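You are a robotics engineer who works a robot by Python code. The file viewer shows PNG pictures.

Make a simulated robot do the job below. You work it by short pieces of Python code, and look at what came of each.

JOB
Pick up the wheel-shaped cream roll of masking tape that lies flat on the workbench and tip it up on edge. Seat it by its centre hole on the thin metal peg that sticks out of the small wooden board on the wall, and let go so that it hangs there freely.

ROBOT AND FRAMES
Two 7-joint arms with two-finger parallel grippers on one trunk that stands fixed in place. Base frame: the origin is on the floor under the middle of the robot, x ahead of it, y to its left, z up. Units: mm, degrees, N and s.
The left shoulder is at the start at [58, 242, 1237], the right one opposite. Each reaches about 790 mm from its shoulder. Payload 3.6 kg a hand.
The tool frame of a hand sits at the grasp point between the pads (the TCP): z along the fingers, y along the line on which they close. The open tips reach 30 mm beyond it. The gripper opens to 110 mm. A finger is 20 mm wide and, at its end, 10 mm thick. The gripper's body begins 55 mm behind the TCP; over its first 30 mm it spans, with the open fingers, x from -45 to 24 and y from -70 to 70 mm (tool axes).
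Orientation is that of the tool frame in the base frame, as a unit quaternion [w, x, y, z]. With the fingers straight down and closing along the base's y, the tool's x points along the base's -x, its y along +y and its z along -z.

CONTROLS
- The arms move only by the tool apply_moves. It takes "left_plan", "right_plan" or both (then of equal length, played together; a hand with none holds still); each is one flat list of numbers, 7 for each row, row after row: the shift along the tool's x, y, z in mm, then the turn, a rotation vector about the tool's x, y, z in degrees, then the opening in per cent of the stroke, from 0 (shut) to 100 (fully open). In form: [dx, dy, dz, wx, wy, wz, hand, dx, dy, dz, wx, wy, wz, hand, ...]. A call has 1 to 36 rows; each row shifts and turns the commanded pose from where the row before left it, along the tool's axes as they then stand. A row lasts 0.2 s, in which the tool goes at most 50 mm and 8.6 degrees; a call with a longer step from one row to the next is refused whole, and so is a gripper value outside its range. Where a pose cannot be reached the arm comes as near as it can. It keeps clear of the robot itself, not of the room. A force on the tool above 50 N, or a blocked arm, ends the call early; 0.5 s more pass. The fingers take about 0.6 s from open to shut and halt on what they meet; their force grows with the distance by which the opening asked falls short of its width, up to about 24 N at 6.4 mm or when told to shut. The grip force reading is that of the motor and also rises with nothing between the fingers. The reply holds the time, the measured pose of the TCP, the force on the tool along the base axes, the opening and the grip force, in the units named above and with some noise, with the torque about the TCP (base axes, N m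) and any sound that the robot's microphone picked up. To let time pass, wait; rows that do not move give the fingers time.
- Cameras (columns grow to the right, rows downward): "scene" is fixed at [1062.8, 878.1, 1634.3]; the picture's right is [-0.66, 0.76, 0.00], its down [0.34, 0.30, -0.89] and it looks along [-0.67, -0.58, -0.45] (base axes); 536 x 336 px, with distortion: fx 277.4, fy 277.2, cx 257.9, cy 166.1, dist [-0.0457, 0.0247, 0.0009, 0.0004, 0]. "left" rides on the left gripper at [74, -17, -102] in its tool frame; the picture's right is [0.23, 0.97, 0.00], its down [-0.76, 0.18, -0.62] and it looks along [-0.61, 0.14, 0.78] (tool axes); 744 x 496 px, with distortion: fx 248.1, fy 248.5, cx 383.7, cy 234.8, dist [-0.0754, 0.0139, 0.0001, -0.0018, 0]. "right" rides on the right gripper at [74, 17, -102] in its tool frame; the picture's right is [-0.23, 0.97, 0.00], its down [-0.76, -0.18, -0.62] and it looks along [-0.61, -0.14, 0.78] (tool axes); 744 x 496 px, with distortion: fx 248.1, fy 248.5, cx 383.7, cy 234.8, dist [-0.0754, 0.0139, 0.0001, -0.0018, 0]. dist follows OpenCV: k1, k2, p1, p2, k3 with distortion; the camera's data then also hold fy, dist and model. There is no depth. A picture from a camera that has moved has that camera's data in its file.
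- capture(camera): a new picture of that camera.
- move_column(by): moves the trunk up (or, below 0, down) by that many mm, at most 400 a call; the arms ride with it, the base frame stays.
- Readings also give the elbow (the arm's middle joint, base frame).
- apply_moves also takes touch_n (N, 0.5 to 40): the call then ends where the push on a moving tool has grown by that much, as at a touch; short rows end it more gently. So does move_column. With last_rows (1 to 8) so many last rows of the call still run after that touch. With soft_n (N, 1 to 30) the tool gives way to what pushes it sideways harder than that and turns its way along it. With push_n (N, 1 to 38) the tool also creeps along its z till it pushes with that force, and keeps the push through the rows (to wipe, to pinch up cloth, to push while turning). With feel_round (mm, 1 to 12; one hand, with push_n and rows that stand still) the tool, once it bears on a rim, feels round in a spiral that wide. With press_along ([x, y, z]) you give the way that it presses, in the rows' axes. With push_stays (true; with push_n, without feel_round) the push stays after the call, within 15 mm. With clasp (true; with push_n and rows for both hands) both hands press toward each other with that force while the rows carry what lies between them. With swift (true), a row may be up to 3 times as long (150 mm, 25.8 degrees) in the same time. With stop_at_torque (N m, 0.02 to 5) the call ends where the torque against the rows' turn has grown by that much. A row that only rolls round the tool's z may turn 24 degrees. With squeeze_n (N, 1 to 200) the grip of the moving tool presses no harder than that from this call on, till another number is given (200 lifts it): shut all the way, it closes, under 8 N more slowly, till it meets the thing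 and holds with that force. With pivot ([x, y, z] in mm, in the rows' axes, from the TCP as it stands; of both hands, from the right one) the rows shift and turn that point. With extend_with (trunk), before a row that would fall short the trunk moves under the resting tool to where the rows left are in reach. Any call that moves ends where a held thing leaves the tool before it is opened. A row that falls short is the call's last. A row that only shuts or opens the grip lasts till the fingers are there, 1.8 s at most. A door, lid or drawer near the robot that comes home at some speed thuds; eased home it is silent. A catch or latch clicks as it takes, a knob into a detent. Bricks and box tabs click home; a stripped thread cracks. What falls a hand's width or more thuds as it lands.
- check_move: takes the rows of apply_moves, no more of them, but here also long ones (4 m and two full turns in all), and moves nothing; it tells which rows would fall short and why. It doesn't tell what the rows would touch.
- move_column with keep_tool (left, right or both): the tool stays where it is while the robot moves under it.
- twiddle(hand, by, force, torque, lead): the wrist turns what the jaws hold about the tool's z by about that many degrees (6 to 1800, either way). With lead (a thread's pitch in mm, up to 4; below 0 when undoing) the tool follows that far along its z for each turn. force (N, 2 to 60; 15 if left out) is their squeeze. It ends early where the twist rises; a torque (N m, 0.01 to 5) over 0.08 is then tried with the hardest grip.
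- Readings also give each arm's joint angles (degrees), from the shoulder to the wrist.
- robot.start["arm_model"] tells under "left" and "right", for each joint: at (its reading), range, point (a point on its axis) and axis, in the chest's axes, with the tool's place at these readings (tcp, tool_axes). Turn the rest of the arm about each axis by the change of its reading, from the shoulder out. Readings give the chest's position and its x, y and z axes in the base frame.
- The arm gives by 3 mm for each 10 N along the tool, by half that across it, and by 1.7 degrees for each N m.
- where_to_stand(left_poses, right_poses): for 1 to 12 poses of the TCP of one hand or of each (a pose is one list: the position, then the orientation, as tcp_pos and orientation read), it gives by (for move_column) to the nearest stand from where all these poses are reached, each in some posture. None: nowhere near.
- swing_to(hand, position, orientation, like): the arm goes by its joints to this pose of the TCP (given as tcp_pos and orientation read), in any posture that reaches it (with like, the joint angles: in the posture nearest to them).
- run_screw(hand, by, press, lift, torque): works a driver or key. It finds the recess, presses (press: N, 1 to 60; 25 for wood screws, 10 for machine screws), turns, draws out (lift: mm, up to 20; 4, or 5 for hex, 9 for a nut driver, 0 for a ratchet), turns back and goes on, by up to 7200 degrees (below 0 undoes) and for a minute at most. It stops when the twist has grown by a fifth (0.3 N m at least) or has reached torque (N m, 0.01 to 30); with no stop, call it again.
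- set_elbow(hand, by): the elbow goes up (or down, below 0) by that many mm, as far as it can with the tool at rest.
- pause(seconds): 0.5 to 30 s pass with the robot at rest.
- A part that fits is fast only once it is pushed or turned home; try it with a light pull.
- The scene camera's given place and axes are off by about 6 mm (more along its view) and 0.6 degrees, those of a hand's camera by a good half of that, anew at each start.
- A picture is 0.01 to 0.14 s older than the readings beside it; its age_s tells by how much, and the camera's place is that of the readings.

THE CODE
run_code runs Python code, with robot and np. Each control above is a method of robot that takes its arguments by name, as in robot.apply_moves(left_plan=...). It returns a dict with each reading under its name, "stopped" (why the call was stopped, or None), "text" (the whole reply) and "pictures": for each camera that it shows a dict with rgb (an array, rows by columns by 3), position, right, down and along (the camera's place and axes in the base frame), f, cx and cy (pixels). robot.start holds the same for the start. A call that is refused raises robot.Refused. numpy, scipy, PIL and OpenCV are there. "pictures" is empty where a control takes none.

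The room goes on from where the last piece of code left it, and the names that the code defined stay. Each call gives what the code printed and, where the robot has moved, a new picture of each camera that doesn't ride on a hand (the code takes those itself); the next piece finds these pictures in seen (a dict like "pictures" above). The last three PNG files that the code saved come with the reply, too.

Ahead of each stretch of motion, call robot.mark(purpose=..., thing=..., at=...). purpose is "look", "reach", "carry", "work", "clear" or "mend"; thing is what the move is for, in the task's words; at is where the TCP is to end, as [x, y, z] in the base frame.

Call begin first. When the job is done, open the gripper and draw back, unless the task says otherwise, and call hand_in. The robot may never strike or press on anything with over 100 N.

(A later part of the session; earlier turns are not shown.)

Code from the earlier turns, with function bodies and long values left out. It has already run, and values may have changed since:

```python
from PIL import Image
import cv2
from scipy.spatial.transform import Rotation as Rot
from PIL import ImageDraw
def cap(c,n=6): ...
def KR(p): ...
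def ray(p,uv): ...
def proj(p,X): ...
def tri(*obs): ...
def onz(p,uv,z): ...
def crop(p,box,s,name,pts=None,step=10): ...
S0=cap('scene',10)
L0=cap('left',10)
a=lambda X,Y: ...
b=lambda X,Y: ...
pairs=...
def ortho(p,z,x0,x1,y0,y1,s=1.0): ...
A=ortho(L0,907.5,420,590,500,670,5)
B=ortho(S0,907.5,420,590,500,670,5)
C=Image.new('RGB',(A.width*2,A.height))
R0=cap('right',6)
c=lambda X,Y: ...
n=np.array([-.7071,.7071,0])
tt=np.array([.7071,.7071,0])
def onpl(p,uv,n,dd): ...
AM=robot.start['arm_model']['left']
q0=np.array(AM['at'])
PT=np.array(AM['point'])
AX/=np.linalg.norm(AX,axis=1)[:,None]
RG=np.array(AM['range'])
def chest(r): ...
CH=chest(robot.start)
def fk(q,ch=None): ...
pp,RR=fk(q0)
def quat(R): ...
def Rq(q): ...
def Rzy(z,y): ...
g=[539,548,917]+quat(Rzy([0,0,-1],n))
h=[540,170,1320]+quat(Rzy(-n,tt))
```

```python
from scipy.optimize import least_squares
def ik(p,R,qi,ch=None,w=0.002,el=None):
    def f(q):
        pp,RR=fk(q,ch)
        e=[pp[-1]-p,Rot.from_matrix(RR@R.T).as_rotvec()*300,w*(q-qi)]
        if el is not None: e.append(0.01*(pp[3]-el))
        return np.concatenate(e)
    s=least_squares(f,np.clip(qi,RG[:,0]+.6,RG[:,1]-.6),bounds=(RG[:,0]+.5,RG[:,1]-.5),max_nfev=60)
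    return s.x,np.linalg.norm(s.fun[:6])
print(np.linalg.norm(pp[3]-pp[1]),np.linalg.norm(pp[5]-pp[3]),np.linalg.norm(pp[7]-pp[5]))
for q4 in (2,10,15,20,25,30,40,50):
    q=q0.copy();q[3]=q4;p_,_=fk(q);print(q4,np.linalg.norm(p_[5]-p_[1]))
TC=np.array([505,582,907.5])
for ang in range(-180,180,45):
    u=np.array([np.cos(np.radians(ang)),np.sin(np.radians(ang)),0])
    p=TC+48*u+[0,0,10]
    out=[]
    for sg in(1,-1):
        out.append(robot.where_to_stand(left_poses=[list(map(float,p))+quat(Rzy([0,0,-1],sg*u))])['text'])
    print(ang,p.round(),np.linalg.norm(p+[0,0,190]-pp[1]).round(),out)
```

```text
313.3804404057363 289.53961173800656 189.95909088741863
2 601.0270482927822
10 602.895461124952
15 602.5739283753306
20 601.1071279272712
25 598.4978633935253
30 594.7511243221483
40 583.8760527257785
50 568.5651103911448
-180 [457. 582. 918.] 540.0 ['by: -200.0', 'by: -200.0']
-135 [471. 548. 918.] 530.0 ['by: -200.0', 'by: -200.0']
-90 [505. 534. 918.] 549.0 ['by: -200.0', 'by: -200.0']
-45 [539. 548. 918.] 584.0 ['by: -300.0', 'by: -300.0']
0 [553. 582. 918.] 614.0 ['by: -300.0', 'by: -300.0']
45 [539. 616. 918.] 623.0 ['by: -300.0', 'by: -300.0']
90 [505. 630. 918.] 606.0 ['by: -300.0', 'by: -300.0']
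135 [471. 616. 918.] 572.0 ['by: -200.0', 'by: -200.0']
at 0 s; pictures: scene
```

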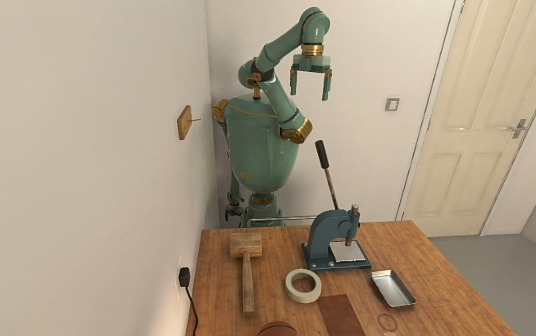

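```python
rng=np.random.default_rng(0)
def allik(p,R,ch=None,N=25):
    sols=[]
    for i in range(N):
        q,e=ik(p,R,rng.uniform(RG[:,0],RG[:,1]),ch)
        if e<1.5: sols.append(q)
    return sols
def row(p0,R0_,p1,R1,g):
    return list(map(float,R0_.T@(np.array(p1)-p0)))+list(map(float,np.degrees(Rot.from_matrix(R0_.T@R1).as_rotvec())))+[float(g)]
pS=np.array(robot.start['left_tcp_pos']);RS=Rq(robot.start['left_orientation'])
for ang in (-135,-90,-45):
    u=np.array([np.cos(np.radians(ang)),np.sin(np.radians(ang)),0])
    p=TC+48*u+[0,0,10]
    for sg in (-1,):
        R=Rzy([0,0,-1],sg*u)
        print(ang,sg)
        for q in sorted(allik(p,R),key=lambda q:q[2]): print('  ',q.round(),fk(q)[0][3].round())
        r=robot.check_move(left_plan=row(pS,RS,p,R,100));print(r['text'],r.keys())
```

```text
-135 -1
   [ 111.   60. -144.   68.  -82.   66.  113.] [ 227.  505. 1258.]
   [  44.   59.  -30.   68. -153.  111.   95.] [ 185.  501. 1114.]
   [  41.   56.  -23.   68.   96. -116.  -12.] [ 187.  493. 1101.]
   [  40.   54.  -20.   68. -163.  118.   89.] [ 188.  490. 1096.]
   [  37.   41.    3.   68.   83. -134.  -13.] [ 205.  448. 1052.]
   [  38.   38.    8.   68.   80. -137.  -13.] [ 211.  437. 1046.]
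   [ 39.  34.  13.  68. 147. 140.  56.] [ 219.  423. 1039.]
   [  39.   33.   16.   68.   73. -142.  -16.] [ 223.  417. 1036.]
   [-64. 124.  23.  68. 142. -60. -37.] [ 242.  493. 1275.]
   [-65. 123.  27.  68. -74.  62. 112.] [ 236.  498. 1269.]
   [ 51.  14.  46.  68. 103. 139.  31.] [ 284.  338. 1042.]
   [ 65.   5.  69.  68.  87. 121.  29.] [ 327.  298. 1086.]
   [ 76.   3.  86.  68.  77. 105.  31.] [ 350.  286. 1132.]
   [ 98.   8. 120.  68. -84. -74. -96.] [ 364.  310. 1233.]
   [ 107.   15.  136.   68. -108.  -61.  -95.] [ 353.  342. 1273.]
   [ 112.   21.  146.   68. -127.  -53.  -90.] [ 340.  368. 1292.]
   [112.  21. 146.  68.  25.  53.  62.] [ 340.  368. 1292.]
every row is in reach dict_keys(['stopped', 'text', 'every row is in reach', 'pictures'])
-90 -1
   [ 108.   52. -146.   60.  -73.   65.  155.] [ 262.  479. 1256.]
   [ 102.   56. -131.   60.  133.  -72.   16.] [ 250.  490. 1237.]
   [ 100.   57. -127.   60.  131.  -73.   17.] [ 247.  492. 1233.]
   [  73.   61.  -78.   60. -123.   92.  151.] [ 225.  499. 1174.]
   [ 66.  59. -65.  60. 108. -98.  28.] [ 222.  497. 1157.]
   [  57.   56.  -46.   60.  101. -106.   30.] [ 220.  488. 1131.]
   [  50.   50.  -28.   60. -163.  115.  134.] [ 222.  473. 1104.]
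   [ 45.  38.  -1.  60. 163. 130. 116.] [ 237.  434. 1065.]
   [-65. 143.   0.  60. -30.  53. 141.] [ 303.  431. 1288.]
   [-65. 143.   0.  60. -30.  53. 141.] [ 303.  431. 1288.]
   [-65. 143.   0.  60. -30.  53. 141.] [ 303.  431. 1288.]
   [  49.   23.   26.   60.   49. -137.   17.] [ 271.  373. 1049.]
   [ 62.   9.  57.  60.  96. 125.  83.] [ 319.  314. 1079.]
   [83.  4. 95. 60. 71. 96. 86.] [ 359.  290. 1163.]
   [ 87.   4. 103.  60.  65.  89.  88.] [ 363.  293. 1183.]
every row is in reach dict_keys(['stopped', 'text', 'every row is in reach', 'pictures'])
-45 -1
   [  95.   47. -131.   40.  -78.   76. -171.] [ 287.  455. 1216.]
   [  85.   50. -102.   40.  126.  -86.   58.] [ 275.  464. 1191.]
   [  63.   45.  -38.   40.   89. -108.   64.] [ 268.  449. 1130.]
   [  60.   40.  -20.   40.   77. -114.   63.] [ 272.  435. 1115.]
   [  59.   36.   -8.   40.   68. -117.   62.] [ 277.  424. 1107.]
   [ 58.  35.  -3.  40. 163. 118. 161.] [ 280.  419. 1104.]
   [  59.   31.    7.   40.   54. -120.   58.] [ 286.  407. 1099.]
   [  59.   30.   10.   40.   51. -120.   57.] [ 288.  403. 1099.]
   [ 61.  23.  30.  40. 127. 120. 147.] [ 304.  379. 1099.]
   [  66.   18.   49.   40.    4. -115.   39.] [ 320.  358. 1111.]
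   [ 67.  17.  52.  40. 105. 114. 142.] [ 323.  355. 1113.]
   [  71.   15.   62.   40.  -12. -111.   33.] [ 330.  348. 1123.]
   [  74.   14.   73.   40.  -26. -106.   28.] [ 337.  342. 1136.]
   [ 80.  13.  87.  40.  75.  99. 142.] [ 345.  338. 1155.]
   [ 81.  13.  89.  40.  73.  97. 142.] [ 346.  338. 1159.]
   [ 83.  13.  95.  40. -55. -94.  20.] [ 348.  339. 1167.]
   [  98.   21.  142.   40. -116.  -72.   18.] [ 344.  370. 1226.]
every row is in reach dict_keys(['stopped', 'text', 'every row is in reach', 'pictures'])
at 0 s; pictures: scene
```

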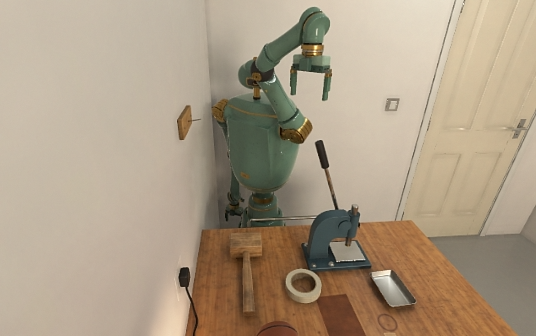

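```python
from scipy.spatial.transform import Slerp, RotationSpline
from scipy.interpolate import CubicSpline, PchipInterpolator
def segd(a,b,c,d):
    s=np.linspace(0,1,25)[:,None];A=a+(b-a)*s;B=c+(d-c)*s
    return np.min(np.linalg.norm(A[:,None]-B[None],axis=2))
OBS={'lever':(np.array([347,500,1322.]),np.array([275,557,1060.]),16),
'pressTop':(np.array([281,624,1075.]),np.array([345,562,1045.]),45),
'pressCol':(np.array([362,545,1000.]),np.array([362,545,890.]),42),
'mallet':(np.array([465,368,912.]),np.array([545,288,912.]),42),
'peg':(np.array([578,168,1372.]),np.array([550,196,1378.]),5)}
def clear(q,ch=None):
    p,R=fk(q,ch);T=p[7]
    L={'upper':(p[1],p[3],58),'fore':(p[3],p[5],55),'wrist':(p[5],T-70*R[:,2],50),'body':(T+R@[-10,-55,-75],T+R@[-10,55,-75],40),'cam':(T+R@[74,-17,-102],T+R@[30,0,-110],28),'fing':(T+R@[0,0,-55],T+R@[0,0,10],35)}
    best=min((segd(a,b,c,d)-r-s,k,o) for k,(a,b,r) in L.items() for o,(c,d,s) in OBS.items())
    w=min((min(a@n,b@n)+303-r,k) for k,(a,b,r) in L.items())
    return round(best[0]),best[1],best[2],'wall',round(w[0]),w[1]
def bez(ctrl,s):
    c=[np.array(x,float) for x in ctrl]
    while len(c)>1: c=[c[i]*(1-s)+c[i+1]*s for i in range(len(c)-1)]
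    return c[0]
def ease(N,a=0.25):
    t=(np.arange(N)+.5)/N;v=np.minimum(1,np.minimum(t,1-t)/a);s=np.cumsum(v);return s/s[-1]
def path(ctrl,Ra,Rb,ga,gb,N):
    sl=Slerp([0,1],Rot.from_matrix([Ra,Rb]))
    return [(bez(ctrl,s),sl(min(s,1)).as_matrix(),ga+(gb-ga)*s) for s in ease(N)]
def rows(p,R,poses):
    out=[]
    for p1,R1,g in poses:
        out+=row(p,R,p1,R1,g);p,R=p1,R1
    A=np.array(out).reshape(-1,7);print('rows',len(A),'max step',np.linalg.norm(A[:,:3],axis=1).max().round(1),np.linalg.norm(A[:,3:6],axis=1).max().round(1))
    return out
def sim(q,poses,ch=None,ev=2):
    for i,(p,R,g) in enumerate(poses):
        q,e=ik(p,R,q,ch,w=0.02)
        if i%ev==0 or i==len(poses)-1: print(p.round(),q.round(),fk(q,ch)[0][3].round(),round(e,1),clear(q,ch))
    return q
Rd=Rzy([0,0,-1],[0,1,0])
W1=np.array([490,410,1435.])
s1=path([pS,(pS+W1)/2+[20,0,12],W1],RS,Rd,100,70,8)
q=sim(q0,s1)
u=np.array([np.cos(np.radians(-55)),np.sin(np.radians(-55)),0]);Rg=Rzy([0,0,-1],-u);G=TC+48*u+[0,0,10]
s2=path([W1,[530,420,1330],G+[0,-30,250],G+[0,0,80]],Rd,Rg,70,45,14)
q=sim(q,s2)
def camat(p,R):
    d=dict(L0);M=R@RS.T
    d['position']=p+M@(L0['position']-pS)
    for k in('right','down','along'): d[k]=M@L0[k]
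    return d
print(proj(camat(W1,Rd),[[578,168,1372],[550,196,1378],[532,101,1347],[620,230,1395]]))
print(robot.check_move(left_plan=rows(pS,RS,s1+s2))['text'])
```

```text
[ 267.  397. 1464.] [154. -21.  83.  82. -41. 163.  25.] [ 213.  159. 1497.] 0.0 (134, 'fing', 'lever', 'wall', 207, 'upper')
[ 343.  401. 1460.] [153. -16.  92.  70. -35. 163.  40.] [ 228.  185. 1495.] 0.0 (111, 'fing', 'lever', 'wall', 214, 'upper')
[ 421.  405. 1450.] [150.  -7. 103.  52. -31. 163.  56.] [ 249.  231. 1486.] 0.0 (117, 'fing', 'lever', 'wall', 206, 'body')
[ 482.  409. 1437.] [149.  10. 146.  25. -59. 163.  80.] [ 261.  311. 1466.] 0.9 (142, 'fing', 'lever', 'wall', 166, 'body')
[ 490.  410. 1435.] [148.  10. 146.  23. -59. 163.  81.] [ 266.  313. 1461.] 4.1 (144, 'fing', 'lever', 'wall', 162, 'body')
[ 492.  410. 1431.] [147.  10. 146.  23. -59. 163.  81.] [ 269.  314. 1458.] 2.5 (144, 'fing', 'lever', 'wall', 160, 'body')
[ 503.  417. 1394.] [148.   8. 146.  34. -39. 140. 104.] [ 265.  304. 1465.] 0.0 (136, 'fing', 'lever', 'wall', 154, 'body')
[ 517.  439. 1322.] [148.   8. 146.  49. -23. 116. 122.] [ 268.  300. 1463.] 0.0 (126, 'cam', 'lever', 'wall', 156, 'body')
[ 526.  469. 1241.] [143.  10. 145.  57. -13.  98. 133.] [ 283.  311. 1444.] 0.0 (91, 'cam', 'lever', 'wall', 169, 'body')
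[ 531.  501. 1152.] [135.  14. 146.  60.  -5.  85. 141.] [ 305.  332. 1409.] 0.0 (51, 'fore', 'lever', 'wall', 187, 'body')
[ 532.  529. 1059.] [124.  18. 146.  57.   3.  75. 147.] [ 327.  354. 1354.] 0.0 (28, 'fore', 'lever', 'wall', 205, 'body')
[ 533.  541. 1004.] [116.  20. 146.  53.   9.  71. 149.] [ 337.  364. 1313.] 0.0 (34, 'fore', 'lever', 'wall', 213, 'body')
[533. 543. 998.] [115.  20. 146.  53.  10.  71. 150.] [ 338.  365. 1307.] 0.0 (36, 'fore', 'lever', 'wall', 214, 'body')
[[ 85.13564943 212.12058748]
 [ 97.58233537 193.47772359]
 [-13.18111349 130.06587487]
 [156.72806211 276.99555855]]
rows 22 max step 49.0 3.3
left hand would fall short: row 8 (row 8: joint 3, 6 at its end (1 is at the shoulder); short by 10.0 mm and 0.0 degrees; another posture of the arm reaches the last pose; with extend_with the robot looks for a place from which the rows are in reach)
at 0 s; pictures: scene
```

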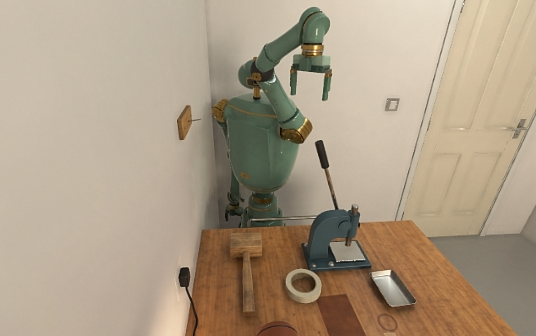

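```python
Rm=Rot.from_euler('z',12,degrees=True).as_matrix()@Rd
for W1,c1 in [([480,380,1310.],[420,360,1400]),([470,370,1270.],[390,340,1390])]:
    W1=np.array(W1)
    s1=path([pS,c1,W1],RS,Rm,100,70,9)
    q=sim(q0,s1)
    s2=path([W1,W1+[40,15,-90],G+[0,-20,170],G+[0,0,80]],Rm,Rg,70,45,11)
    q=sim(q,s2)
    print(robot.check_move(left_plan=rows(pS,RS,s1+s2))['text'])
qg,e=ik(G,Rg,q,w=.02);print(qg.round(),clear(qg))
PEG=np.array([578,168,1372.])
for name,y in [('cam down',tt),('grip bottom',[0,0,1]),('cam up',-tt),('45',tt+[0,0,1])]:
    R=Rzy(-n,y);cen=PEG+[0,0,-35]+n*18
    p=cen-R@[0,48,22]
    print(name,p.round(),np.degrees(Rot.from_matrix(Rg.T@R).magnitude()).round())
    s3=path([G,G+[0,-20,250],p+n*130+[0,0,-60],p+n*110],Rg,R,0,0,20)+path([p+n*110,p],R,R,0,0,4)
    sim(qg,s3,ev=4)
```

```text
[ 266.  394. 1460.] [153. -21.  81.  84. -40. 163.  24.] [ 217.  155. 1493.] 0.0 (133, 'fing', 'lever', 'wall', 201, 'upper')
[ 339.  380. 1426.] [144. -22.  82.  82. -29. 163.  35.] [ 255.  150. 1463.] 0.0 (101, 'fing', 'lever', 'wall', 170, 'upper')
[ 410.  373. 1382.] [133. -22.  80.  78. -16. 163.  45.] [ 295.  153. 1423.] 0.0 (99, 'fing', 'lever', 'wall', 145, 'upper')
[ 462.  376. 1333.] [122. -19.  75.  75.  -4. 163.  53.] [ 327.  164. 1379.] 0.0 (102, 'body', 'peg', 'wall', 130, 'upper')
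[ 480.  380. 1310.] [118. -18.  73.  74.   1. 163.  56.] [ 339.  171. 1358.] 0.0 (96, 'body', 'peg', 'wall', 126, 'upper')
[ 483.  381. 1304.] [117. -18.  72.  74.   2. 163.  56.] [ 341.  172. 1353.] 0.0 (96, 'body', 'peg', 'wall', 125, 'upper')
[ 501.  400. 1252.] [107. -15.  66.  75.  13. 163.  60.] [ 359.  188. 1306.] 0.0 (95, 'fore', 'peg', 'wall', 124, 'upper')
[ 518.  446. 1174.] [ 93.  -6.  59.  72.  30. 163.  66.] [ 372.  232. 1235.] 0.0 (101, 'fore', 'lever', 'wall', 147, 'upper')
[ 528.  498. 1094.] [ 79.   6.  49.  65.  54. 163.  79.] [ 358.  296. 1165.] 0.0 (89, 'fore', 'lever', 'wall', 186, 'body')
[ 532.  535. 1022.] [ 70.  15.  43.  56.  86. 146. 107.] [ 335.  341. 1127.] 0.0 (80, 'fore', 'lever', 'wall', 209, 'body')
[533. 543. 998.] [ 69.  16.  44.  53.  93. 138. 115.] [ 330.  346. 1121.] 0.0 (79, 'fore', 'lever', 'wall', 214, 'body')
rows 20 max step 48.4 2.8
every row is in reach
[ 264.  393. 1459.] [153. -22.  81.  84. -40. 163.  24.] [ 218.  154. 1492.] 0.0 (135, 'fing', 'lever', 'wall', 200, 'upper')
[ 326.  372. 1419.] [144. -22.  81.  84. -30. 163.  32.] [ 255.  149. 1463.] 12.6 (99, 'fing', 'lever', 'wall', 170, 'upper')
[ 392.  360. 1364.] [131. -22.  78.  83. -17. 163.  41.] [ 299.  149. 1415.] 18.4 (89, 'fing', 'lever', 'wall', 139, 'upper')
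[ 448.  364. 1301.] [117. -22.  71.  83.  -2. 163.  48.] [ 335.  148. 1351.] 8.3 (83, 'body', 'lever', 'wall', 113, 'upper')
[ 470.  370. 1270.] [110. -22.  68.  84.   5. 163.  51.] [ 346.  149. 1320.] 0.0 (88, 'body', 'lever', 'wall', 106, 'upper')
[ 473.  371. 1264.] [109. -22.  67.  84.   6. 163.  52.] [ 348.  150. 1314.] 0.0 (88, 'body', 'lever', 'wall', 105, 'upper')
[ 492.  391. 1216.] [100. -18.  63.  83.  16. 163.  57.] [ 362.  171. 1271.] 0.0 (95, 'fore', 'peg', 'wall', 110, 'upper')
[ 512.  440. 1150.] [ 89.  -8.  58.  77.  32. 163.  65.] [ 370.  223. 1212.] 0.0 (100, 'fore', 'lever', 'wall', 141, 'upper')
[ 526.  495. 1084.] [ 77.   5.  49.  67.  55. 163.  79.] [ 356.  293. 1155.] 0.0 (92, 'fore', 'lever', 'wall', 186, 'body')
[ 532.  535. 1021.] [ 70.  15.  43.  56.  87. 146. 107.] [ 334.  341. 1126.] 0.0 (80, 'fore', 'lever', 'wall', 209, 'body')
[533. 543. 998.] [ 69.  16.  44.  53.  93. 138. 115.] [ 330.  347. 1121.] 0.0 (79, 'fore', 'lever', 'wall', 214, 'body')
rows 20 max step 45.4 2.8
every row is in reach
[ 65.  15.  50.  45. 105. 119. 129.] (53, 'fore', 'pressTop', 'wall', 214, 'body')
cam down [ 516.  162. 1337.] 114.0
[533. 542. 922.] [ 64.  15.  50.  47. 105. 120. 127.] [ 320.  344. 1098.] 0.0 (54, 'fore', 'pressTop', 'wall', 215, 'body')
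[ 525.  514. 1031.] [ 65.   6.  51.  79.  91. 147.  90.] [ 332.  299. 1097.] 0.0 (64, 'fore', 'lever', 'wall', 219, 'body')
[ 490.  418. 1171.] [ 97. -17.  77. 111.  62. 153.  42.] [ 365.  176. 1249.] 0.0 (-22, 'fore', 'lever', 'wall', 112, 'upper')
[ 452.  308. 1267.] [153. -22. 123. 130.  70. 112.  33.] [ 233.  145. 1479.] 0.0 (48, 'fore', 'lever', 'wall', 157, 'fing')
[ 437.  245. 1326.] [167. -16. 137. 134.  69. 121.   8.] [ 180.  173. 1518.] 0.0 (70, 'fore', 'lever', 'wall', 123, 'fing')
[ 451.  227. 1337.] [166. -15. 142. 131.  72. 123.   3.] [ 183.  179. 1518.] 0.0 (64, 'fing', 'peg', 'wall', 100, 'fing')
[ 516.  162. 1337.] [158. -22. 146. 120.  87. 118.  14.] [ 217.  137. 1487.] 19.0 (13, 'fing', 'peg', 'wall', 18, 'fing')
grip bottom [ 550.  196. 1289.] 173.0
[533. 542. 922.] [ 64.  15.  50.  48. 105. 120. 127.] [ 320.  342. 1097.] 0.0 (55, 'fore', 'pressTop', 'wall', 214, 'body')
[ 527.  517. 1028.] [ 59.   3.  45.  86. 101. 133.  92.] [ 318.  281. 1066.] 0.0 (67, 'cam', 'pressTop', 'wall', 210, 'body')
[ 504.  431. 1152.] [ 52.  -4.  37. 122. 114. 144.  57.] [ 301.  238. 1039.] 0.0 (38, 'fore', 'lever', 'wall', 201, 'upper')
[ 479.  335. 1230.] [ 50.  -8.  37. 137. 145. 146.  34.] [ 292.  216. 1030.] 0.0 (72, 'fore', 'lever', 'wall', 158, 'fing')
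[ 470.  279. 1278.] [ 57.  -9.  42. 130. 163. 157.   0.] [ 313.  213. 1057.] 0.0 (42, 'fore', 'lever', 'wall', 123, 'fing')
[ 485.  261. 1289.] [ 60. -11.  42. 124. 162. 161. -12.] [ 323.  203. 1074.] 0.0 (38, 'fore', 'lever', 'wall', 100, 'fing')
[ 550.  196. 1289.] [ 63. -22.  38. 115. 163. 139.  -6.] [ 319.  139. 1097.] 1.7 (38, 'body', 'peg', 'wall', 9, 'fing')
cam up [ 584.  230. 1337.] 126.0
[533. 542. 922.] [ 65.  16.  50.  45. 104. 120. 128.] [ 320.  348. 1102.] 0.0 (54, 'fore', 'pressTop', 'wall', 215, 'body')
[ 530.  519. 1031.] [ 78.  18.  55.  46.  74. 158. 110.] [ 339.  360. 1163.] 0.0 (57, 'fore', 'lever', 'wall', 218, 'body')
[ 517.  445. 1171.] [115.   9. 105.  61.  18. 163. 115.] [ 349.  318. 1327.] 0.0 (19, 'fore', 'lever', 'wall', 211, 'fing')
[ 505.  361. 1267.] [134.  -0. 118.  87.  22. 163. 137.] [ 312.  267. 1420.] 0.0 (4, 'fore', 'lever', 'wall', 157, 'fing')
[ 504.  312. 1326.] [141. -11. 120. 108.  45. 163. 159.] [ 287.  205. 1448.] 0.0 (-13, 'fore', 'lever', 'wall', 123, 'fing')
[ 519.  295. 1337.] [138. -18. 118. 111.  58. 163. 170.] [ 293.  172. 1432.] 0.0 (10, 'fore', 'lever', 'wall', 100, 'fing')
[ 584.  230. 1337.] [131. -22. 120. 105.  69. 163. 171.] [ 311.  146. 1396.] 50.6 (35, 'fing', 'peg', 'wall', 41, 'fing')
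45 [ 526.  172. 1303.] 142.0
[533. 542. 922.] [ 64.  15.  50.  48. 105. 120. 127.] [ 320.  343. 1097.] 0.0 (55, 'fore', 'pressTop', 'wall', 214, 'body')
[ 525.  515. 1029.] [ 62.   5.  48.  83.  97. 141.  90.] [ 325.  291. 1079.] 0.0 (68, 'cam', 'pressTop', 'wall', 216, 'body')
[ 494.  422. 1157.] [ 78. -17.  60. 118.  79. 157.  34.] [ 353.  176. 1154.] 0.0 (5, 'fore', 'lever', 'wall', 120, 'upper')
[ 460.  316. 1241.] [152. -22. 128. 136.  86. 106.  -4.] [ 241.  147. 1474.] 0.0 (63, 'fore', 'lever', 'wall', 157, 'fing')
[ 447.  255. 1292.] [164.  -9. 142. 135.  74. 116. -42.] [ 196.  212. 1517.] 0.0 (63, 'fore', 'lever', 'wall', 123, 'fing')
[ 461.  237. 1303.] [164.  -7. 146. 130.  73. 117. -47.] [ 200.  222. 1516.] 0.0 (60, 'fore', 'lever', 'wall', 100, 'fing')
[ 526.  172. 1303.] [153. -22. 146. 120.  89. 121. -36.] [ 241.  137. 1470.] 10.0 (38, 'fing', 'peg', 'wall', 13, 'fing')
at 0 s; pictures: scene
```

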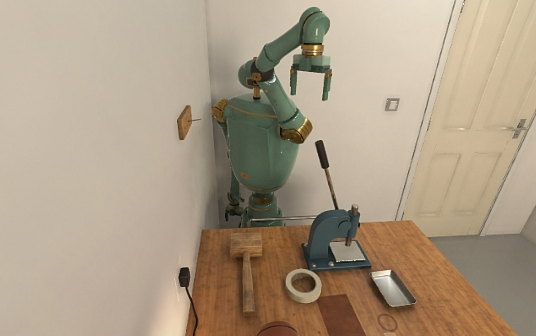

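```python
import time
def rotm(a,t):
    c,s=np.cos(t),np.sin(t);x,y,z=a;C=1-c
    return np.array([[c+x*x*C,x*y*C-z*s,x*z*C+y*s],[y*x*C+z*s,c+y*y*C,y*z*C-x*s],[z*x*C-y*s,z*y*C+x*s,c+z*z*C]])
TA=np.array(AM['tool_axes']).T;u_,s_,v_=np.linalg.svd(TA);TA=u_@v_;TP=np.array(AM['tcp'])
def fkj(q,ch=None):
    cp,cR=ch or CH
    R=cR.copy();t=cp.copy();pts=[];ax=[]
    for i in range(7):
        pts.append(R@PT[i]+t);ax.append(R@AX[i])
        Ri=rotm(AX[i],np.radians(q[i]-q0[i]))
        t=t+R@(PT[i]-Ri@PT[i]);R=R@Ri
    pts.append(R@TP+t);pts=np.array(pts);ax=np.array(ax)
    J=np.concatenate([np.cross(ax,pts[7]-pts[:7]),ax*300],1).T*np.pi/180
    return pts,R@TA,J
def fk(q,ch=None): return fkj(q,ch)[:2]
def ikf(p,R,q,ch=None,lim=True,it=30):
    q=np.array(q,float)
    for k in range(it):
        pp,RR,J=fkj(q,ch)
        e=np.concatenate([p-pp[7],cv2.Rodrigues(R@RR.T)[0].ravel()*300])
        if np.linalg.norm(e)<.1: break
        for m in range(4):
            dq=J.T@np.linalg.solve(J@J.T+.02*np.eye(6),e)
            dq*=min(1,15/max(1e-9,np.abs(dq).max()))
            if not lim: break
            bad=((q<=RG[:,0]+.6)&(dq<0))|((q>=RG[:,1]-.6)&(dq>0))
            if not bad.any(): break
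            J[:,bad]=0
        q=q+dq
        if lim:q=np.clip(q,RG[:,0]+.5,RG[:,1]-.5)
    return q,np.linalg.norm(e)
def marg(q): return min((q-RG[:,0]).min(),(RG[:,1]-q).min())
def manifold(p,R,ch=None,seed=[55,0,15,115,150,110,0]):
    q,e=ikf(p,R,seed,ch,False,80)
    if e>1: return []
    out=[q]
    for sg in(1,-1):
        qq=q.copy();prev=None
        for i in range(14):
            J=fkj(qq,ch)[2];v=np.linalg.svd(J)[2][-1]
            if prev is None: v*=sg*np.sign(v[2])
            elif v@prev<0: v=-v
            prev=v;qq,e=ikf(p,R,qq+v*8,ch,False);out.append(qq)
    return [(x+180)%360-180 for x in out]
def Ry(t): return rotm([0,1,0],np.radians(t))
def hangpose(phi,tilt,sg=1,off=0,peg=None):
    # phi: direction from grip to roll centre, 0 = +tt, 90 = up
    peg=PEG if peg is None else peg
    d=tt*np.cos(np.radians(phi))+np.array([0,0,np.sin(np.radians(phi))])
    R=Rzy(-n,sg*d)@Ry(-tilt*sg)
    cen=peg+[0,0,-35]+n*(18+off)
    return cen-48*d-R[:,2]*21,R
t0=time.time()
for tilt in(-20,0,20,35):
    for phi in(-45,0,45,90,135,180):
        p,R=hangpose(phi,tilt)
        ms=[x for x in manifold(p,R,seed=[55,0,15,115,150,110,90-phi]) if x[5]>0]
        if ms:
            b_=max(ms,key=marg);print(tilt,phi,round(marg(b_)),b_.round(),clear(b_))
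print(time.time()-t0)
```

```text
-20 -45 4 [  74.   10.    7.  100. -158.  129.  168.] (-13, 'fing', 'peg', 'wall', 6, 'fing')
-20 0 17 [  71.   28.  -13.  114. -147.  107.  155.] (17, 'fing', 'peg', 'wall', 6, 'fing')
-20 45 13 [ 59. -10.  10. 125. 151. 139.  66.] (25, 'body', 'peg', 'wall', 6, 'fing')
-20 90 -1 [ 52. -24.  21. 127. 164. 111.  20.] (40, 'body', 'peg', 'wall', 6, 'fing')
-20 135 20 [  41.   23.   -3.  118. -144.   51.   29.] (41, 'fing', 'peg', 'wall', 6, 'fing')
-20 180 40 [  48.   19.    5.  104. -115.   58.  -46.] (24, 'fing', 'peg', 'wall', 6, 'fing')
0 -45 17 [  62.   26.   -6.  117. -140.   83. -155.] (-6, 'fing', 'peg', 'wall', 7, 'fing')
0 0 17 [  55.   18.   -0.  122. -147.   90.  153.] (22, 'fing', 'peg', 'wall', 7, 'fing')
0 45 23 [  49.   26.   -4.  121. -138.   76.  111.] (35, 'body', 'peg', 'wall', 7, 'fing')
0 90 29 [  48.   28.   -3.  115. -131.   72.   60.] (37, 'body', 'peg', 'wall', 7, 'fing')
0 135 37 [  52.   30.   -3.  107. -126.   72.   11.] (40, 'fing', 'peg', 'wall', 7, 'fing')
0 180 39 [  59.   31.   -4.  102. -125.   74.  -35.] (22, 'fing', 'peg', 'wall', 7, 'fing')
20 -45 1 [  52.   22.   -9.  128. -163.   68. -138.] (-3, 'fing', 'peg', 'wall', 6, 'fing')
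20 0 21 [  42.   12.    2.  123. -135.   61.  149.] (24, 'fing', 'peg', 'wall', 6, 'fing')
20 45 33 [  44.   13.    7.  111. -117.   77.   82.] (41, 'fing', 'peg', 'wall', 6, 'fing')
20 90 47 [  54.   26.   -0.   97. -111.   86.   33.] (38, 'body', 'peg', 'wall', 6, 'fing')
20 135 48 [  67.   35.  -12.   91. -116.   91.   -5.] (31, 'body', 'peg', 'wall', 6, 'fing')
20 180 32 [  75.   36.  -17.   95. -132.   95.  -35.] (17, 'fing', 'peg', 'wall', 6, 'fing')
35 -45 -9 [  46.   14.  -13.  130.  173.   59. -126.] (0, 'fing', 'peg', 'wall', 5, 'fing')
35 0 24 [  36.    9.   -1.  120. -114.   39.  137.] (26, 'fing', 'peg', 'wall', 5, 'fing')
35 45 41 [ 44.  18.   1.  99. -87.  69.  63.] (42, 'fing', 'peg', 'wall', 5, 'fing')
35 90 54 [ 63.  31. -12.  81. -92.  93.  16.] (40, 'body', 'peg', 'wall', 5, 'fing')
35 135 55 [  81.   37.  -27.   74. -109.  104.  -18.] (24, 'body', 'peg', 'wall', 5, 'fing')
35 180 30 [  89.   37.  -31.   85. -134.  108.  -40.] (12, 'fing', 'peg', 'wall', 5, 'fing')
0.42035794258117676
at 0 s; pictures: none, as the robot has not moved
```

```python
def fullman(p,R,ch=None):
    out=[]
    for seed in ([55,0,15,115,150,110,0],[60,-20,40,115,150,140,0],[160,-15,135,120,80,120,0],[130,-30,110,120,80,150,0]):
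        out+=manifold(p,R,ch,seed)
    return out
def m6(q): return min((q-RG[:,0])[:6].min(),(RG[:,1]-q)[:6].min())
for dz in (0,150,300):
  ch=(CH[0]+[0,0,dz],CH[1]);print('dz',dz)
  for tilt in(-35,-20,0,20,35):
    for phi in(0,45,90,135,180):
        p,R=hangpose(phi,tilt)
        ms=[x for x in fullman(p,R,ch) if x[5]>0 and x[4]>-20]
        s=''
        for sel in (lambda x:x[0]<100,lambda x:x[0]>=100):
            m=[x for x in ms if sel(x)]
            if m:
                b_=max(m,key=m6)
                if m6(b_)>0:s+=f' | {m6(b_):.0f} {b_.round().astype(int)}'
        if s:print(tilt,phi,s)
```

```text
dz 0
-35 0  | 1 [ 79  10  -4 104 162 163 109]
-35 45  | 18 [ 66   7  -9 123 146 146  83]
-35 90  | 9 [ 44 -11   1 131 155  96  51]
-35 180  | 2 [131 -16 145 100  95 162 165]
-20 0  | 7 [ 70  -2  10 114 157 156 103]
-20 45  | 12 [ 59 -10  10 125 152 139  66]
-20 180  | 5 [ 136  -18  139  104   98  143 -177]
0 0  | 1 [ 64 -22  28 122 162 139  96]
0 90  | 2 [147 -20 145 115  91 121 -81]
0 135  | 2 [ 70 -21  44 107 160 140 -56] | 6 [ 145  -17  141  107   90  120 -121]
0 180  | 5 [ 76 -18  44 102 159 140 -99] | 7 [ 147  -15  140  102   90  115 -158]
20 45  | 1 [141 -18 146 111  63 162 -70]
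20 90  | 2 [ 69 -15  42  97 162 160 -25] | 9 [137 -14 138  97  61 148 -95]
20 135  | 5 [ 73  -4  31  91 159 158 -61] | 9 [ 142  -14  135   91   68  125 -114]
20 180  | 11 [ 77  -2  23  95 153 152 -93] | 6 [ 152  -17  138   95   76  100 -138]
35 0  | 13 [ 128   53 -134  120   91   71  -33]
35 45  | 18 [ 122   55 -129   99   46   64  -28]
35 90  | 17 [ 127   50 -130   81    9   70  -32]
35 135  | 13 [ 139   -9  134   74   51  132 -109]
35 180  | 5 [ 83   9   7  85 155 159 -89] | 7 [ 154  -15  140   85   60   92 -122]
dz 150
-35 0  | 8 [ 52   0   5 118 153 156  97]
-35 45  | 13 [ 34 -10   1 131 149 119  76]
-35 90  | 2 [ 21  19 -17 128 162  57  98]
-35 180  | 53 [  32   33  -20   91  -16   36 -131]
-20 0  | 7 [ 46 -15  19 123 157 144  89]
0 90  | 2 [ 123  -21  144  113   91  140 -106]
0 135  | 6 [ 122  -17  141  106   92  136 -144]
0 180  | 6 [126 -17 139 105  92 133 177]
20 0  | 14 [ 111   56 -133  118   85   63  -35]
20 45  | 16 [ 107   56 -131  105   56   56  -47]
20 90  | 3 [ 55 -19  51  95 160 161 -47] | 10 [ 116   54 -137   95   37   50  -62]
20 135  | 8 [ 58 -12  42  95 155 156 -80] | 9 [ 125  -12  138   95   74  127 -133]
20 180  | 10 [  59  -13   34  104  153  145 -106] | 6 [ 137  -17  141  104   87  104 -161]
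35 0  | 34 [  88   54 -113  110   68   74  -37] | 18 [ 100   50 -129  110   70   85  -40]
35 45  | 35 [  89   53 -112   90   31   71  -37] | 13 [ 103   48 -134   90   40   82  -47]
35 90  | 27 [ 103   51 -120   78    6   70  -47]
35 135  | 2 [ 60   1  26  82 162 161 -77] | 12 [ 123  -11  134   82   60  129 -126]
35 180  | 12 [ 60   0  18  99 150 152 -98] | 5 [ 142  -18  142   99   77   89 -143]
dz 300
-35 0  | 7 [ 31 -16  17 118 156 133  84]
-35 135  | 40 [  13   17  -15   88    0   28 -124]
-35 180  | 57 [  36   34  -45   66    2   67 -167]
-20 45  | 1 [ 108   44 -146  118  124   59 -104]
-20 90  | 8 [  94   44 -139  107  105   74 -146]
-20 135  | 12 [  87   44 -135   92   82   81 -174]
-20 180  | 62 [  30   39  -34   80  -10   43 -144]
0 0  | 10 [ 100   52 -137  112   89   52  -35]
0 45  | 16 [  91   52 -131  105   82   51  -75] | 0 [ 101   45 -147  105   84   64  -77]
0 90  | 19 [  88   52 -128   96   73   50 -110]
0 135  | 19 [  90   52 -128   91   67   49 -145] | 0 [ 101  -10  147   91   97  135 -155]
0 180  | 17 [  97   54 -130   93   67   46  175] | 8 [101 -15 138  93 100 141 166]
20 0  | 33 [  74   51 -114  100   63   68  -33]
20 45  | 34 [  74   49 -113   85   39   66  -50]
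20 90  | 28 [  83   49 -119   78   27   59  -72]
20 135  | 14 [ 100   50 -133   84   33   42 -103] | 10 [ 100  -13  133   84   86  133 -142]
20 180  | 2 [  48  -21   48   99  161  129 -119] | 7 [ 114   53 -140   99   72   20 -168]
35 0  | 51 [ 57  44 -96  87  44  81 -30]
35 45  | 53 [ 61  41 -94  65  11  85 -40]
35 90  | 41 [  76   43 -106   59   -5   80  -59]
35 135  | 11 [ 52  -8  43  74 151 153 -97] | 15 [ 102   46 -132   74    3   51  -78]
35 180  | 10 [  46  -13   31   98  154  133 -108] | 5 [ 121  -18  142   98   93   91 -160]
at 0 s; pictures: none, as the robot has not moved
```

```python
def sim(q,poses,ch=None,ev=3):
    worst=(999,)
    for i,(p,R,g) in enumerate(poses):
        q,e=ikf(p,R,q,ch);c_=clear(q,ch);worst=min(worst,c_)
        if ev and (i%ev==0 or i==len(poses)-1): print(p.round(),q.round().astype(int),fk(q,ch)[0][3].round(),round(e,1),c_)
    print('worst',worst)
    return q
BZ=883.
def grasp(ang,tilt,TC=TC,BZ=BZ,gap=3,rm=48):
    u=np.array([np.cos(np.radians(ang)),np.sin(np.radians(ang)),0])
    R0_=Rzy([0,0,-1],-u);R=R0_@Ry(-tilt);t=np.radians(abs(tilt));H=TC[2]-BZ
    ht=gap+10*np.sin(t)
    xa=10*np.cos(t);xb=-10*np.cos(t)-(H-gap)*np.tan(t)
    tip=np.array([TC[0],TC[1],BZ+ht])+rm*u-R0_[:,0]*(xa+xb)/2
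    return tip-30*R[:,2],R
def hang(G,Rg,phi,tilt,peg,off,TC=TC):
    cin=Rg.T@(TC-[0,0,12.5]-G)
    R=hangpose(phi,tilt)[1]
    return peg+[0,0,-35]+n*(15+off)-R@cin,R
for ang,tilt,phi in[(-125,-25,40)]:
    G,Rg=grasp(ang,tilt);print('G',G.round())
    W1=np.array([485,385,1365.])
    s1=path([pS,[400,385,1430],W1],RS,Rd,100,75,8)
    q=sim(q0,s1)
    PG=G+[12,-12,75]
    s2=path([W1,W1+[45,10,-110],PG+[20,-35,110],PG],Rd,Rg,75,45,13)
    q=sim(q,s2)
    s3=path([PG,G],Rg,Rg,45,45,4);q=sim(q,s3)
    for peg in (PEG,PEG+[-30,-30,-15],PEG+[30,30,15]):
        H0,Rh=hang(G,Rg,phi,tilt,peg,90);H1,_=hang(G,Rg,phi,tilt,peg,0)
        s4=path([G,G+[20,-30,160],H0+[30,70,-130],H0],Rg,Rh,0,0,18)+path([H0,H1],Rh,Rh,0,0,4)
        sim(q,s4)
        allp=s1[1::2]+s2[::2]+s3[-1:]+s4
        print(robot.check_move(left_plan=rows(pS,RS,allp))['text'])
```

```text
G [484. 538. 917.]
[ 267.  395. 1461.] [154 -21  82  83 -40 163  24] [ 216.  157. 1494.] 0.0 (133, 'fing', 'lever', 'wall', 203, 'upper')
[ 385.  388. 1422.] [143 -18  86  73 -24 163  40] [ 267.  171. 1460.] 0.0 (98, 'fing', 'lever', 'wall', 178, 'upper')
[ 478.  385. 1370.] [130 -14  83  60  -8 163  51] [ 313.  197. 1415.] 0.0 (117, 'body', 'peg', 'wall', 151, 'body')
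[ 485.  385. 1365.] [129 -13  83  59  -6 163  52] [ 316.  199. 1410.] 0.0 (113, 'body', 'peg', 'wall', 146, 'body')
worst (98, 'fing', 'lever', 'wall', 178, 'upper')
[ 487.  386. 1360.] [128 -13  82  59  -6 163  52] [ 319.  199. 1406.] 0.0 (110, 'body', 'peg', 'wall', 145, 'body')
[ 508.  406. 1278.] [115 -12  75  62   8 157  47] [ 351.  204. 1343.] 0.0 (95, 'fore', 'peg', 'wall', 141, 'upper')
[ 514.  455. 1159.] [ 96  -7  67  63  28 146  43] [ 371.  232. 1248.] 0.0 (90, 'cam', 'lever', 'wall', 146, 'upper')
[ 504.  508. 1042.] [ 80   0  61  58  48 134  44] [ 361.  270. 1163.] 0.0 (70, 'fing', 'pressCol', 'wall', 180, 'upper')
[496. 526. 992.] [ 74   3  60  54  56 128  47] [ 351.  284. 1133.] 0.0 (54, 'fing', 'pressCol', 'wall', 191, 'fore')
worst (54, 'fing', 'pressCol', 'wall', 191, 'fore')
[494. 528. 980.] [ 72   4  59  53  58 126  49] [ 348.  286. 1126.] 0.0 (52, 'fing', 'pressCol', 'wall', 193, 'fore')
[484. 538. 917.] [ 66   6  59  49  69 118  57] [ 333.  300. 1098.] 0.0 (31, 'cam', 'pressCol', 'wall', 207, 'fore')
worst (31, 'cam', 'pressCol', 'wall', 207, 'fore')
[484. 538. 921.] [ 66   6  60  51  69 119  56] [ 333.  297. 1098.] 0.1 (32, 'cam', 'pressCol', 'wall', 209, 'fore')
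[490. 518. 978.] [ 70  -3  63  71  70 121  39] [ 345.  253. 1111.] 0.0 (36, 'cam', 'pressTop', 'wall', 180, 'upper')
[ 493.  454. 1069.] [ 81 -16  68  97  69 128  15] [ 357.  181. 1166.] 0.0 (66, 'fore', 'lever', 'wall', 120, 'upper')
[ 487.  370. 1153.] [ 81 -22  58 114  55 164 -17] [ 350.  145. 1176.] 9.8 (43, 'fore', 'lever', 'wall', 100, 'upper')
[ 475.  286. 1235.] [115 -22  88 117  45 164 -41] [ 341.  149. 1336.] 84.4 (-4, 'fore', 'lever', 'wall', 109, 'upper')
[ 461.  236. 1299.] [138 -22 109 127  41 164 -59] [ 288.  148. 1429.] 97.9 (20, 'fore', 'lever', 'wall', 146, 'upper')
[ 469.  218. 1312.] [140 -22 113 127  43 164 -60] [ 280.  147. 1437.] 106.8 (21, 'fore', 'lever', 'wall', 148, 'fing')
[ 522.  165. 1312.] [134 -22 113 113  51 164 -50] [ 300.  147. 1412.] 152.8 (22, 'fore', 'lever', 'wall', 96, 'fing')
worst (-4, 'fore', 'lever', 'wall', 109, 'upper')
rows 34 max step 88.3 8.8
every row is in reach
[484. 538. 921.] [ 66   6  60  51  69 119  56] [ 333.  297. 1098.] 0.1 (32, 'cam', 'pressCol', 'wall', 209, 'fore')
[488. 517. 977.] [ 70  -3  63  72  70 121  39] [ 345.  251. 1110.] 0.0 (35, 'cam', 'pressTop', 'wall', 179, 'upper')
[ 484.  445. 1065.] [ 80 -18  68 100  69 128  14] [ 354.  171. 1163.] 0.0 (64, 'cam', 'lever', 'wall', 115, 'upper')
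[ 469.  351. 1144.] [ 79 -22  58 115  57 164 -17] [ 348.  145. 1165.] 34.2 (42, 'fore', 'lever', 'wall', 102, 'upper')
[ 448.  260. 1221.] [122 -22  98 129  38 164 -57] [ 329.  149. 1365.] 104.9 (14, 'fore', 'lever', 'wall', 118, 'upper')
[ 431.  206. 1284.] [143 -22 117 141  39 164 -74] [ 273.  147. 1445.] 110.6 (70, 'fore', 'lever', 'wall', 156, 'upper')
[ 439.  188. 1297.] [145 -22 122 141  42 164 -75] [ 265.  145. 1453.] 118.6 (73, 'fore', 'lever', 'wall', 156, 'fing')
[ 492.  135. 1297.] [142 -22 131 135  51 164 -73] [ 278.  143. 1438.] 165.6 (73, 'fore', 'lever', 'wall', 109, 'fing')
worst (-7, 'fore', 'lever', 'wall', 104, 'upper')
rows 34 max step 88.3 8.8
every row is in reach
[484. 538. 921.] [ 66   6  60  51  69 119  56] [ 333.  297. 1098.] 0.1 (32, 'cam', 'pressCol', 'wall', 209, 'fore')
[491. 519. 978.] [ 70  -2  63  71  70 121  39] [ 345.  255. 1112.] 0.0 (37, 'cam', 'pressTop', 'wall', 181, 'upper')
[ 501.  462. 1074.] [ 81 -14  67  94  69 128  17] [ 360.  192. 1170.] 0.0 (68, 'fore', 'lever', 'wall', 126, 'upper')
[ 505.  388. 1163.] [ 87 -22  63 109  63 150  -7] [ 355.  148. 1204.] 0.0 (40, 'fore', 'lever', 'wall', 98, 'upper')
[ 502.  313. 1248.] [103 -22  73 108  58 164 -24] [ 354.  148. 1284.] 54.5 (29, 'fore', 'lever', 'wall', 100, 'upper')
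[ 491.  266. 1314.] [130 -22  99 115  48 164 -44] [ 308.  149. 1402.] 78.1 (14, 'fore', 'lever', 'wall', 132, 'upper')
[ 499.  248. 1327.] [132 -22 102 113  50 164 -44] [ 303.  149. 1410.] 87.7 (17, 'fore', 'lever', 'wall', 132, 'fing')
[ 552.  195. 1327.] [ 73 -22  26 116 119 155  37] [ 338.  134. 1145.] 0.0 (7, 'fing', 'peg', 'wall', 6, 'fing')
worst (7, 'fing', 'peg', 'wall', 6, 'fing')
rows 34 max step 88.3 8.8
every row is in reach
at 0 s; pictures: scene
```

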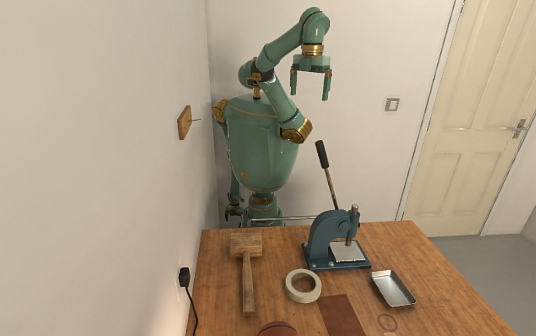

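```python
G,Rg=grasp(-125,-25)
robot.mark(purpose='reach',thing='roll of masking tape',at=[float(x) for x in G.round()])
CMD=[pS.copy(),RS.copy()]
def show(r):
    global last,qn,CH
    last=r;qn=np.array(r['left_joint angles'])
    if 'chest position' in r: CH=chest(r)
    print('\n'.join(l for l in r['text'].split('\n') if not l.startswith('right')));print('stopped',r['stopped'],'clear',clear(qn))
def go(poses,**kw):
    r=robot.apply_moves(left_plan=rows(CMD[0],CMD[1],poses),**kw)
    if r['stopped'] is None: CMD[:]=[np.array(poses[-1][0]),poses[-1][1]]
    else: CMD[:]=[np.array(r['left_tcp_pos']),Rq(r['left_orientation'])]
    show(r);print('cmd',CMD[0].round(1),'rot err',np.degrees(Rot.from_matrix(CMD[1].T@Rq(r['left_orientation'])).as_rotvec()).round(2));return r
W1=np.array([485,385,1365.])
s1=path([pS,[400,385,1430],W1],RS,Rot.from_euler('z',-2,degrees=True).as_matrix()@Rd,100,75,8)
r=go(s1)
L1=cap('left');S1=cap('scene')
crop(L1,(0,0,744,496),2,'a.png',step=50)
```

```text
rows 8 max step 45.5 0.3
clock: 2.1
left_tcp_pos: [485.1, 382.6, 1364.2]
left_orientation: [-0.002, 0.015, 1.0, 0.0]
left_wrist_force: [0.0, 1.0, 0.9]
left_ft_torque: [0.01, -0.03, -0.02]
left_gripper_width: 83.9
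left_grasp_force: 0.0
left_joint angles: [135.7, -13.1, 96.5, 58.9, -1.7, 146.2, 69.5]
left_elbow: [299.4, 197.9, 1431.1]
left joints allow a turn about the tool's z of: [280.0, -120.0]
trunk travel left (down, up): [-352.0, 411.0]
chest position: [38.4, -0.0, 1239.6]
chest axes: [[0.9945, 0.0, -0.1045], [0.0, 1.0, 0.0001], [0.1045, -0.0001, 0.9945]]
stopped None clear (112, 'body', 'peg', 'wall', 146, 'body')
cmd [ 485.  385. 1365.] rot err [ 0.    0.23 -0.28]
at 2 s; pictures: scene, a.png
```

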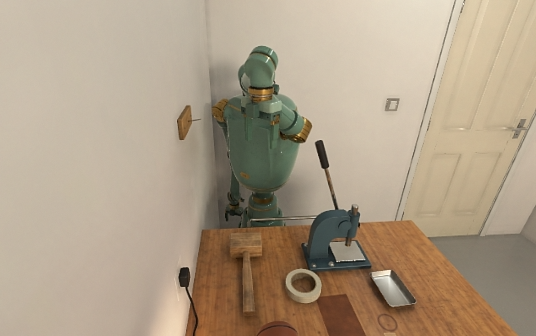

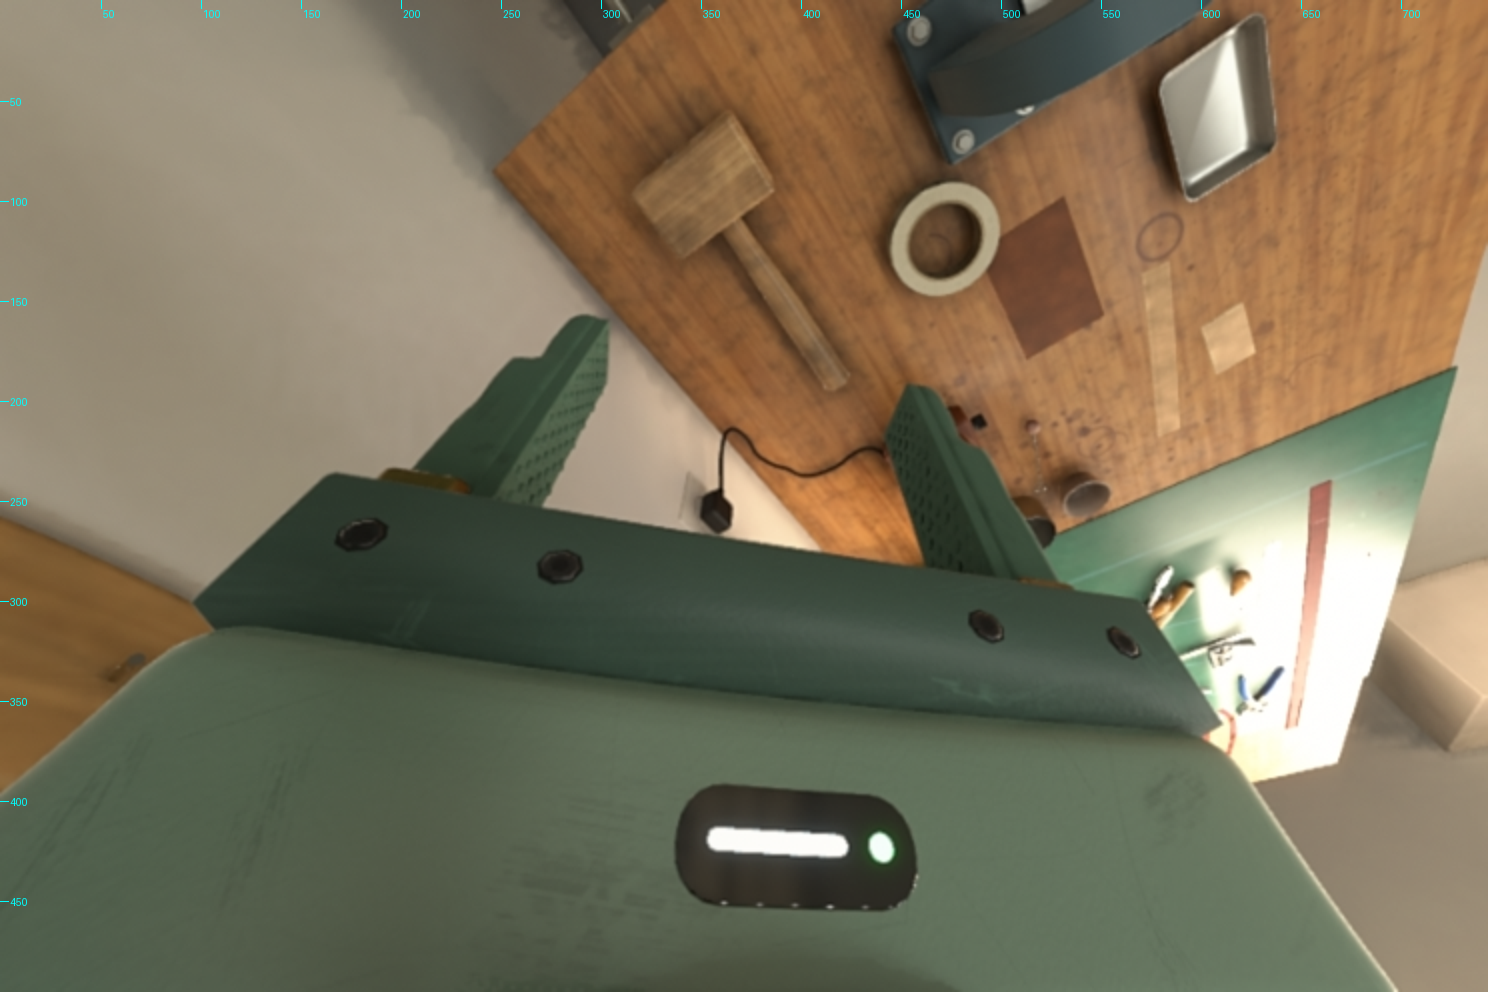

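```python
crop(L1,(20,305,100,365),12,'a.png')
print('base',tri((S0,c(420,474)),(L1,(56,337.5))))
print('tip',tri((S0,c(650,437)),(L1,(69,329))))
print('screw?',tri((S0,c(462,375)),(L1,(66,331))))
print('bench corner',tri((S0,(610/3-.5,689/3-.5)),(L1,(493/2-.5,171/2-.5))))
print('tape',tri((S0,a(501,915)),(L0,b(751,792)),(L1,(944/2-.5,240/2-.5))))
print('ring',tri((S0,a(1005,1154)),(L0,b(1237,775)),(L1,(1160/2-.5,237/2-.5))))
print('base corner',tri((S0,a(535,835)),(L1,(951/2-.5,165/2-.5))))
ortho(L1,907.5,320,620,420,720,3).save('b.png')
```

```text
base (array([ 594.2,  189.3, 1386.3]), [6.2, 6.2])
tip (array([ 567.4,  217.4, 1391.8]), [6.0, 6.0])
screw? (array([ 585.8,  196. , 1393.7]), [2.9, 2.9])
bench corner (array([526.6, 101.7, 878.3]), [4.7, 4.7])
tape (array([501.6, 580.3, 906.4]), [1.4, 2.8, 2.5])
ring (array([444.1, 832.1, 883.3]), [1.3, 2.0, 3.0])
base corner (array([431.5, 561.7, 894.3]), [1.1, 1.1])
at 2 s; pictures: a.png, b.png
```

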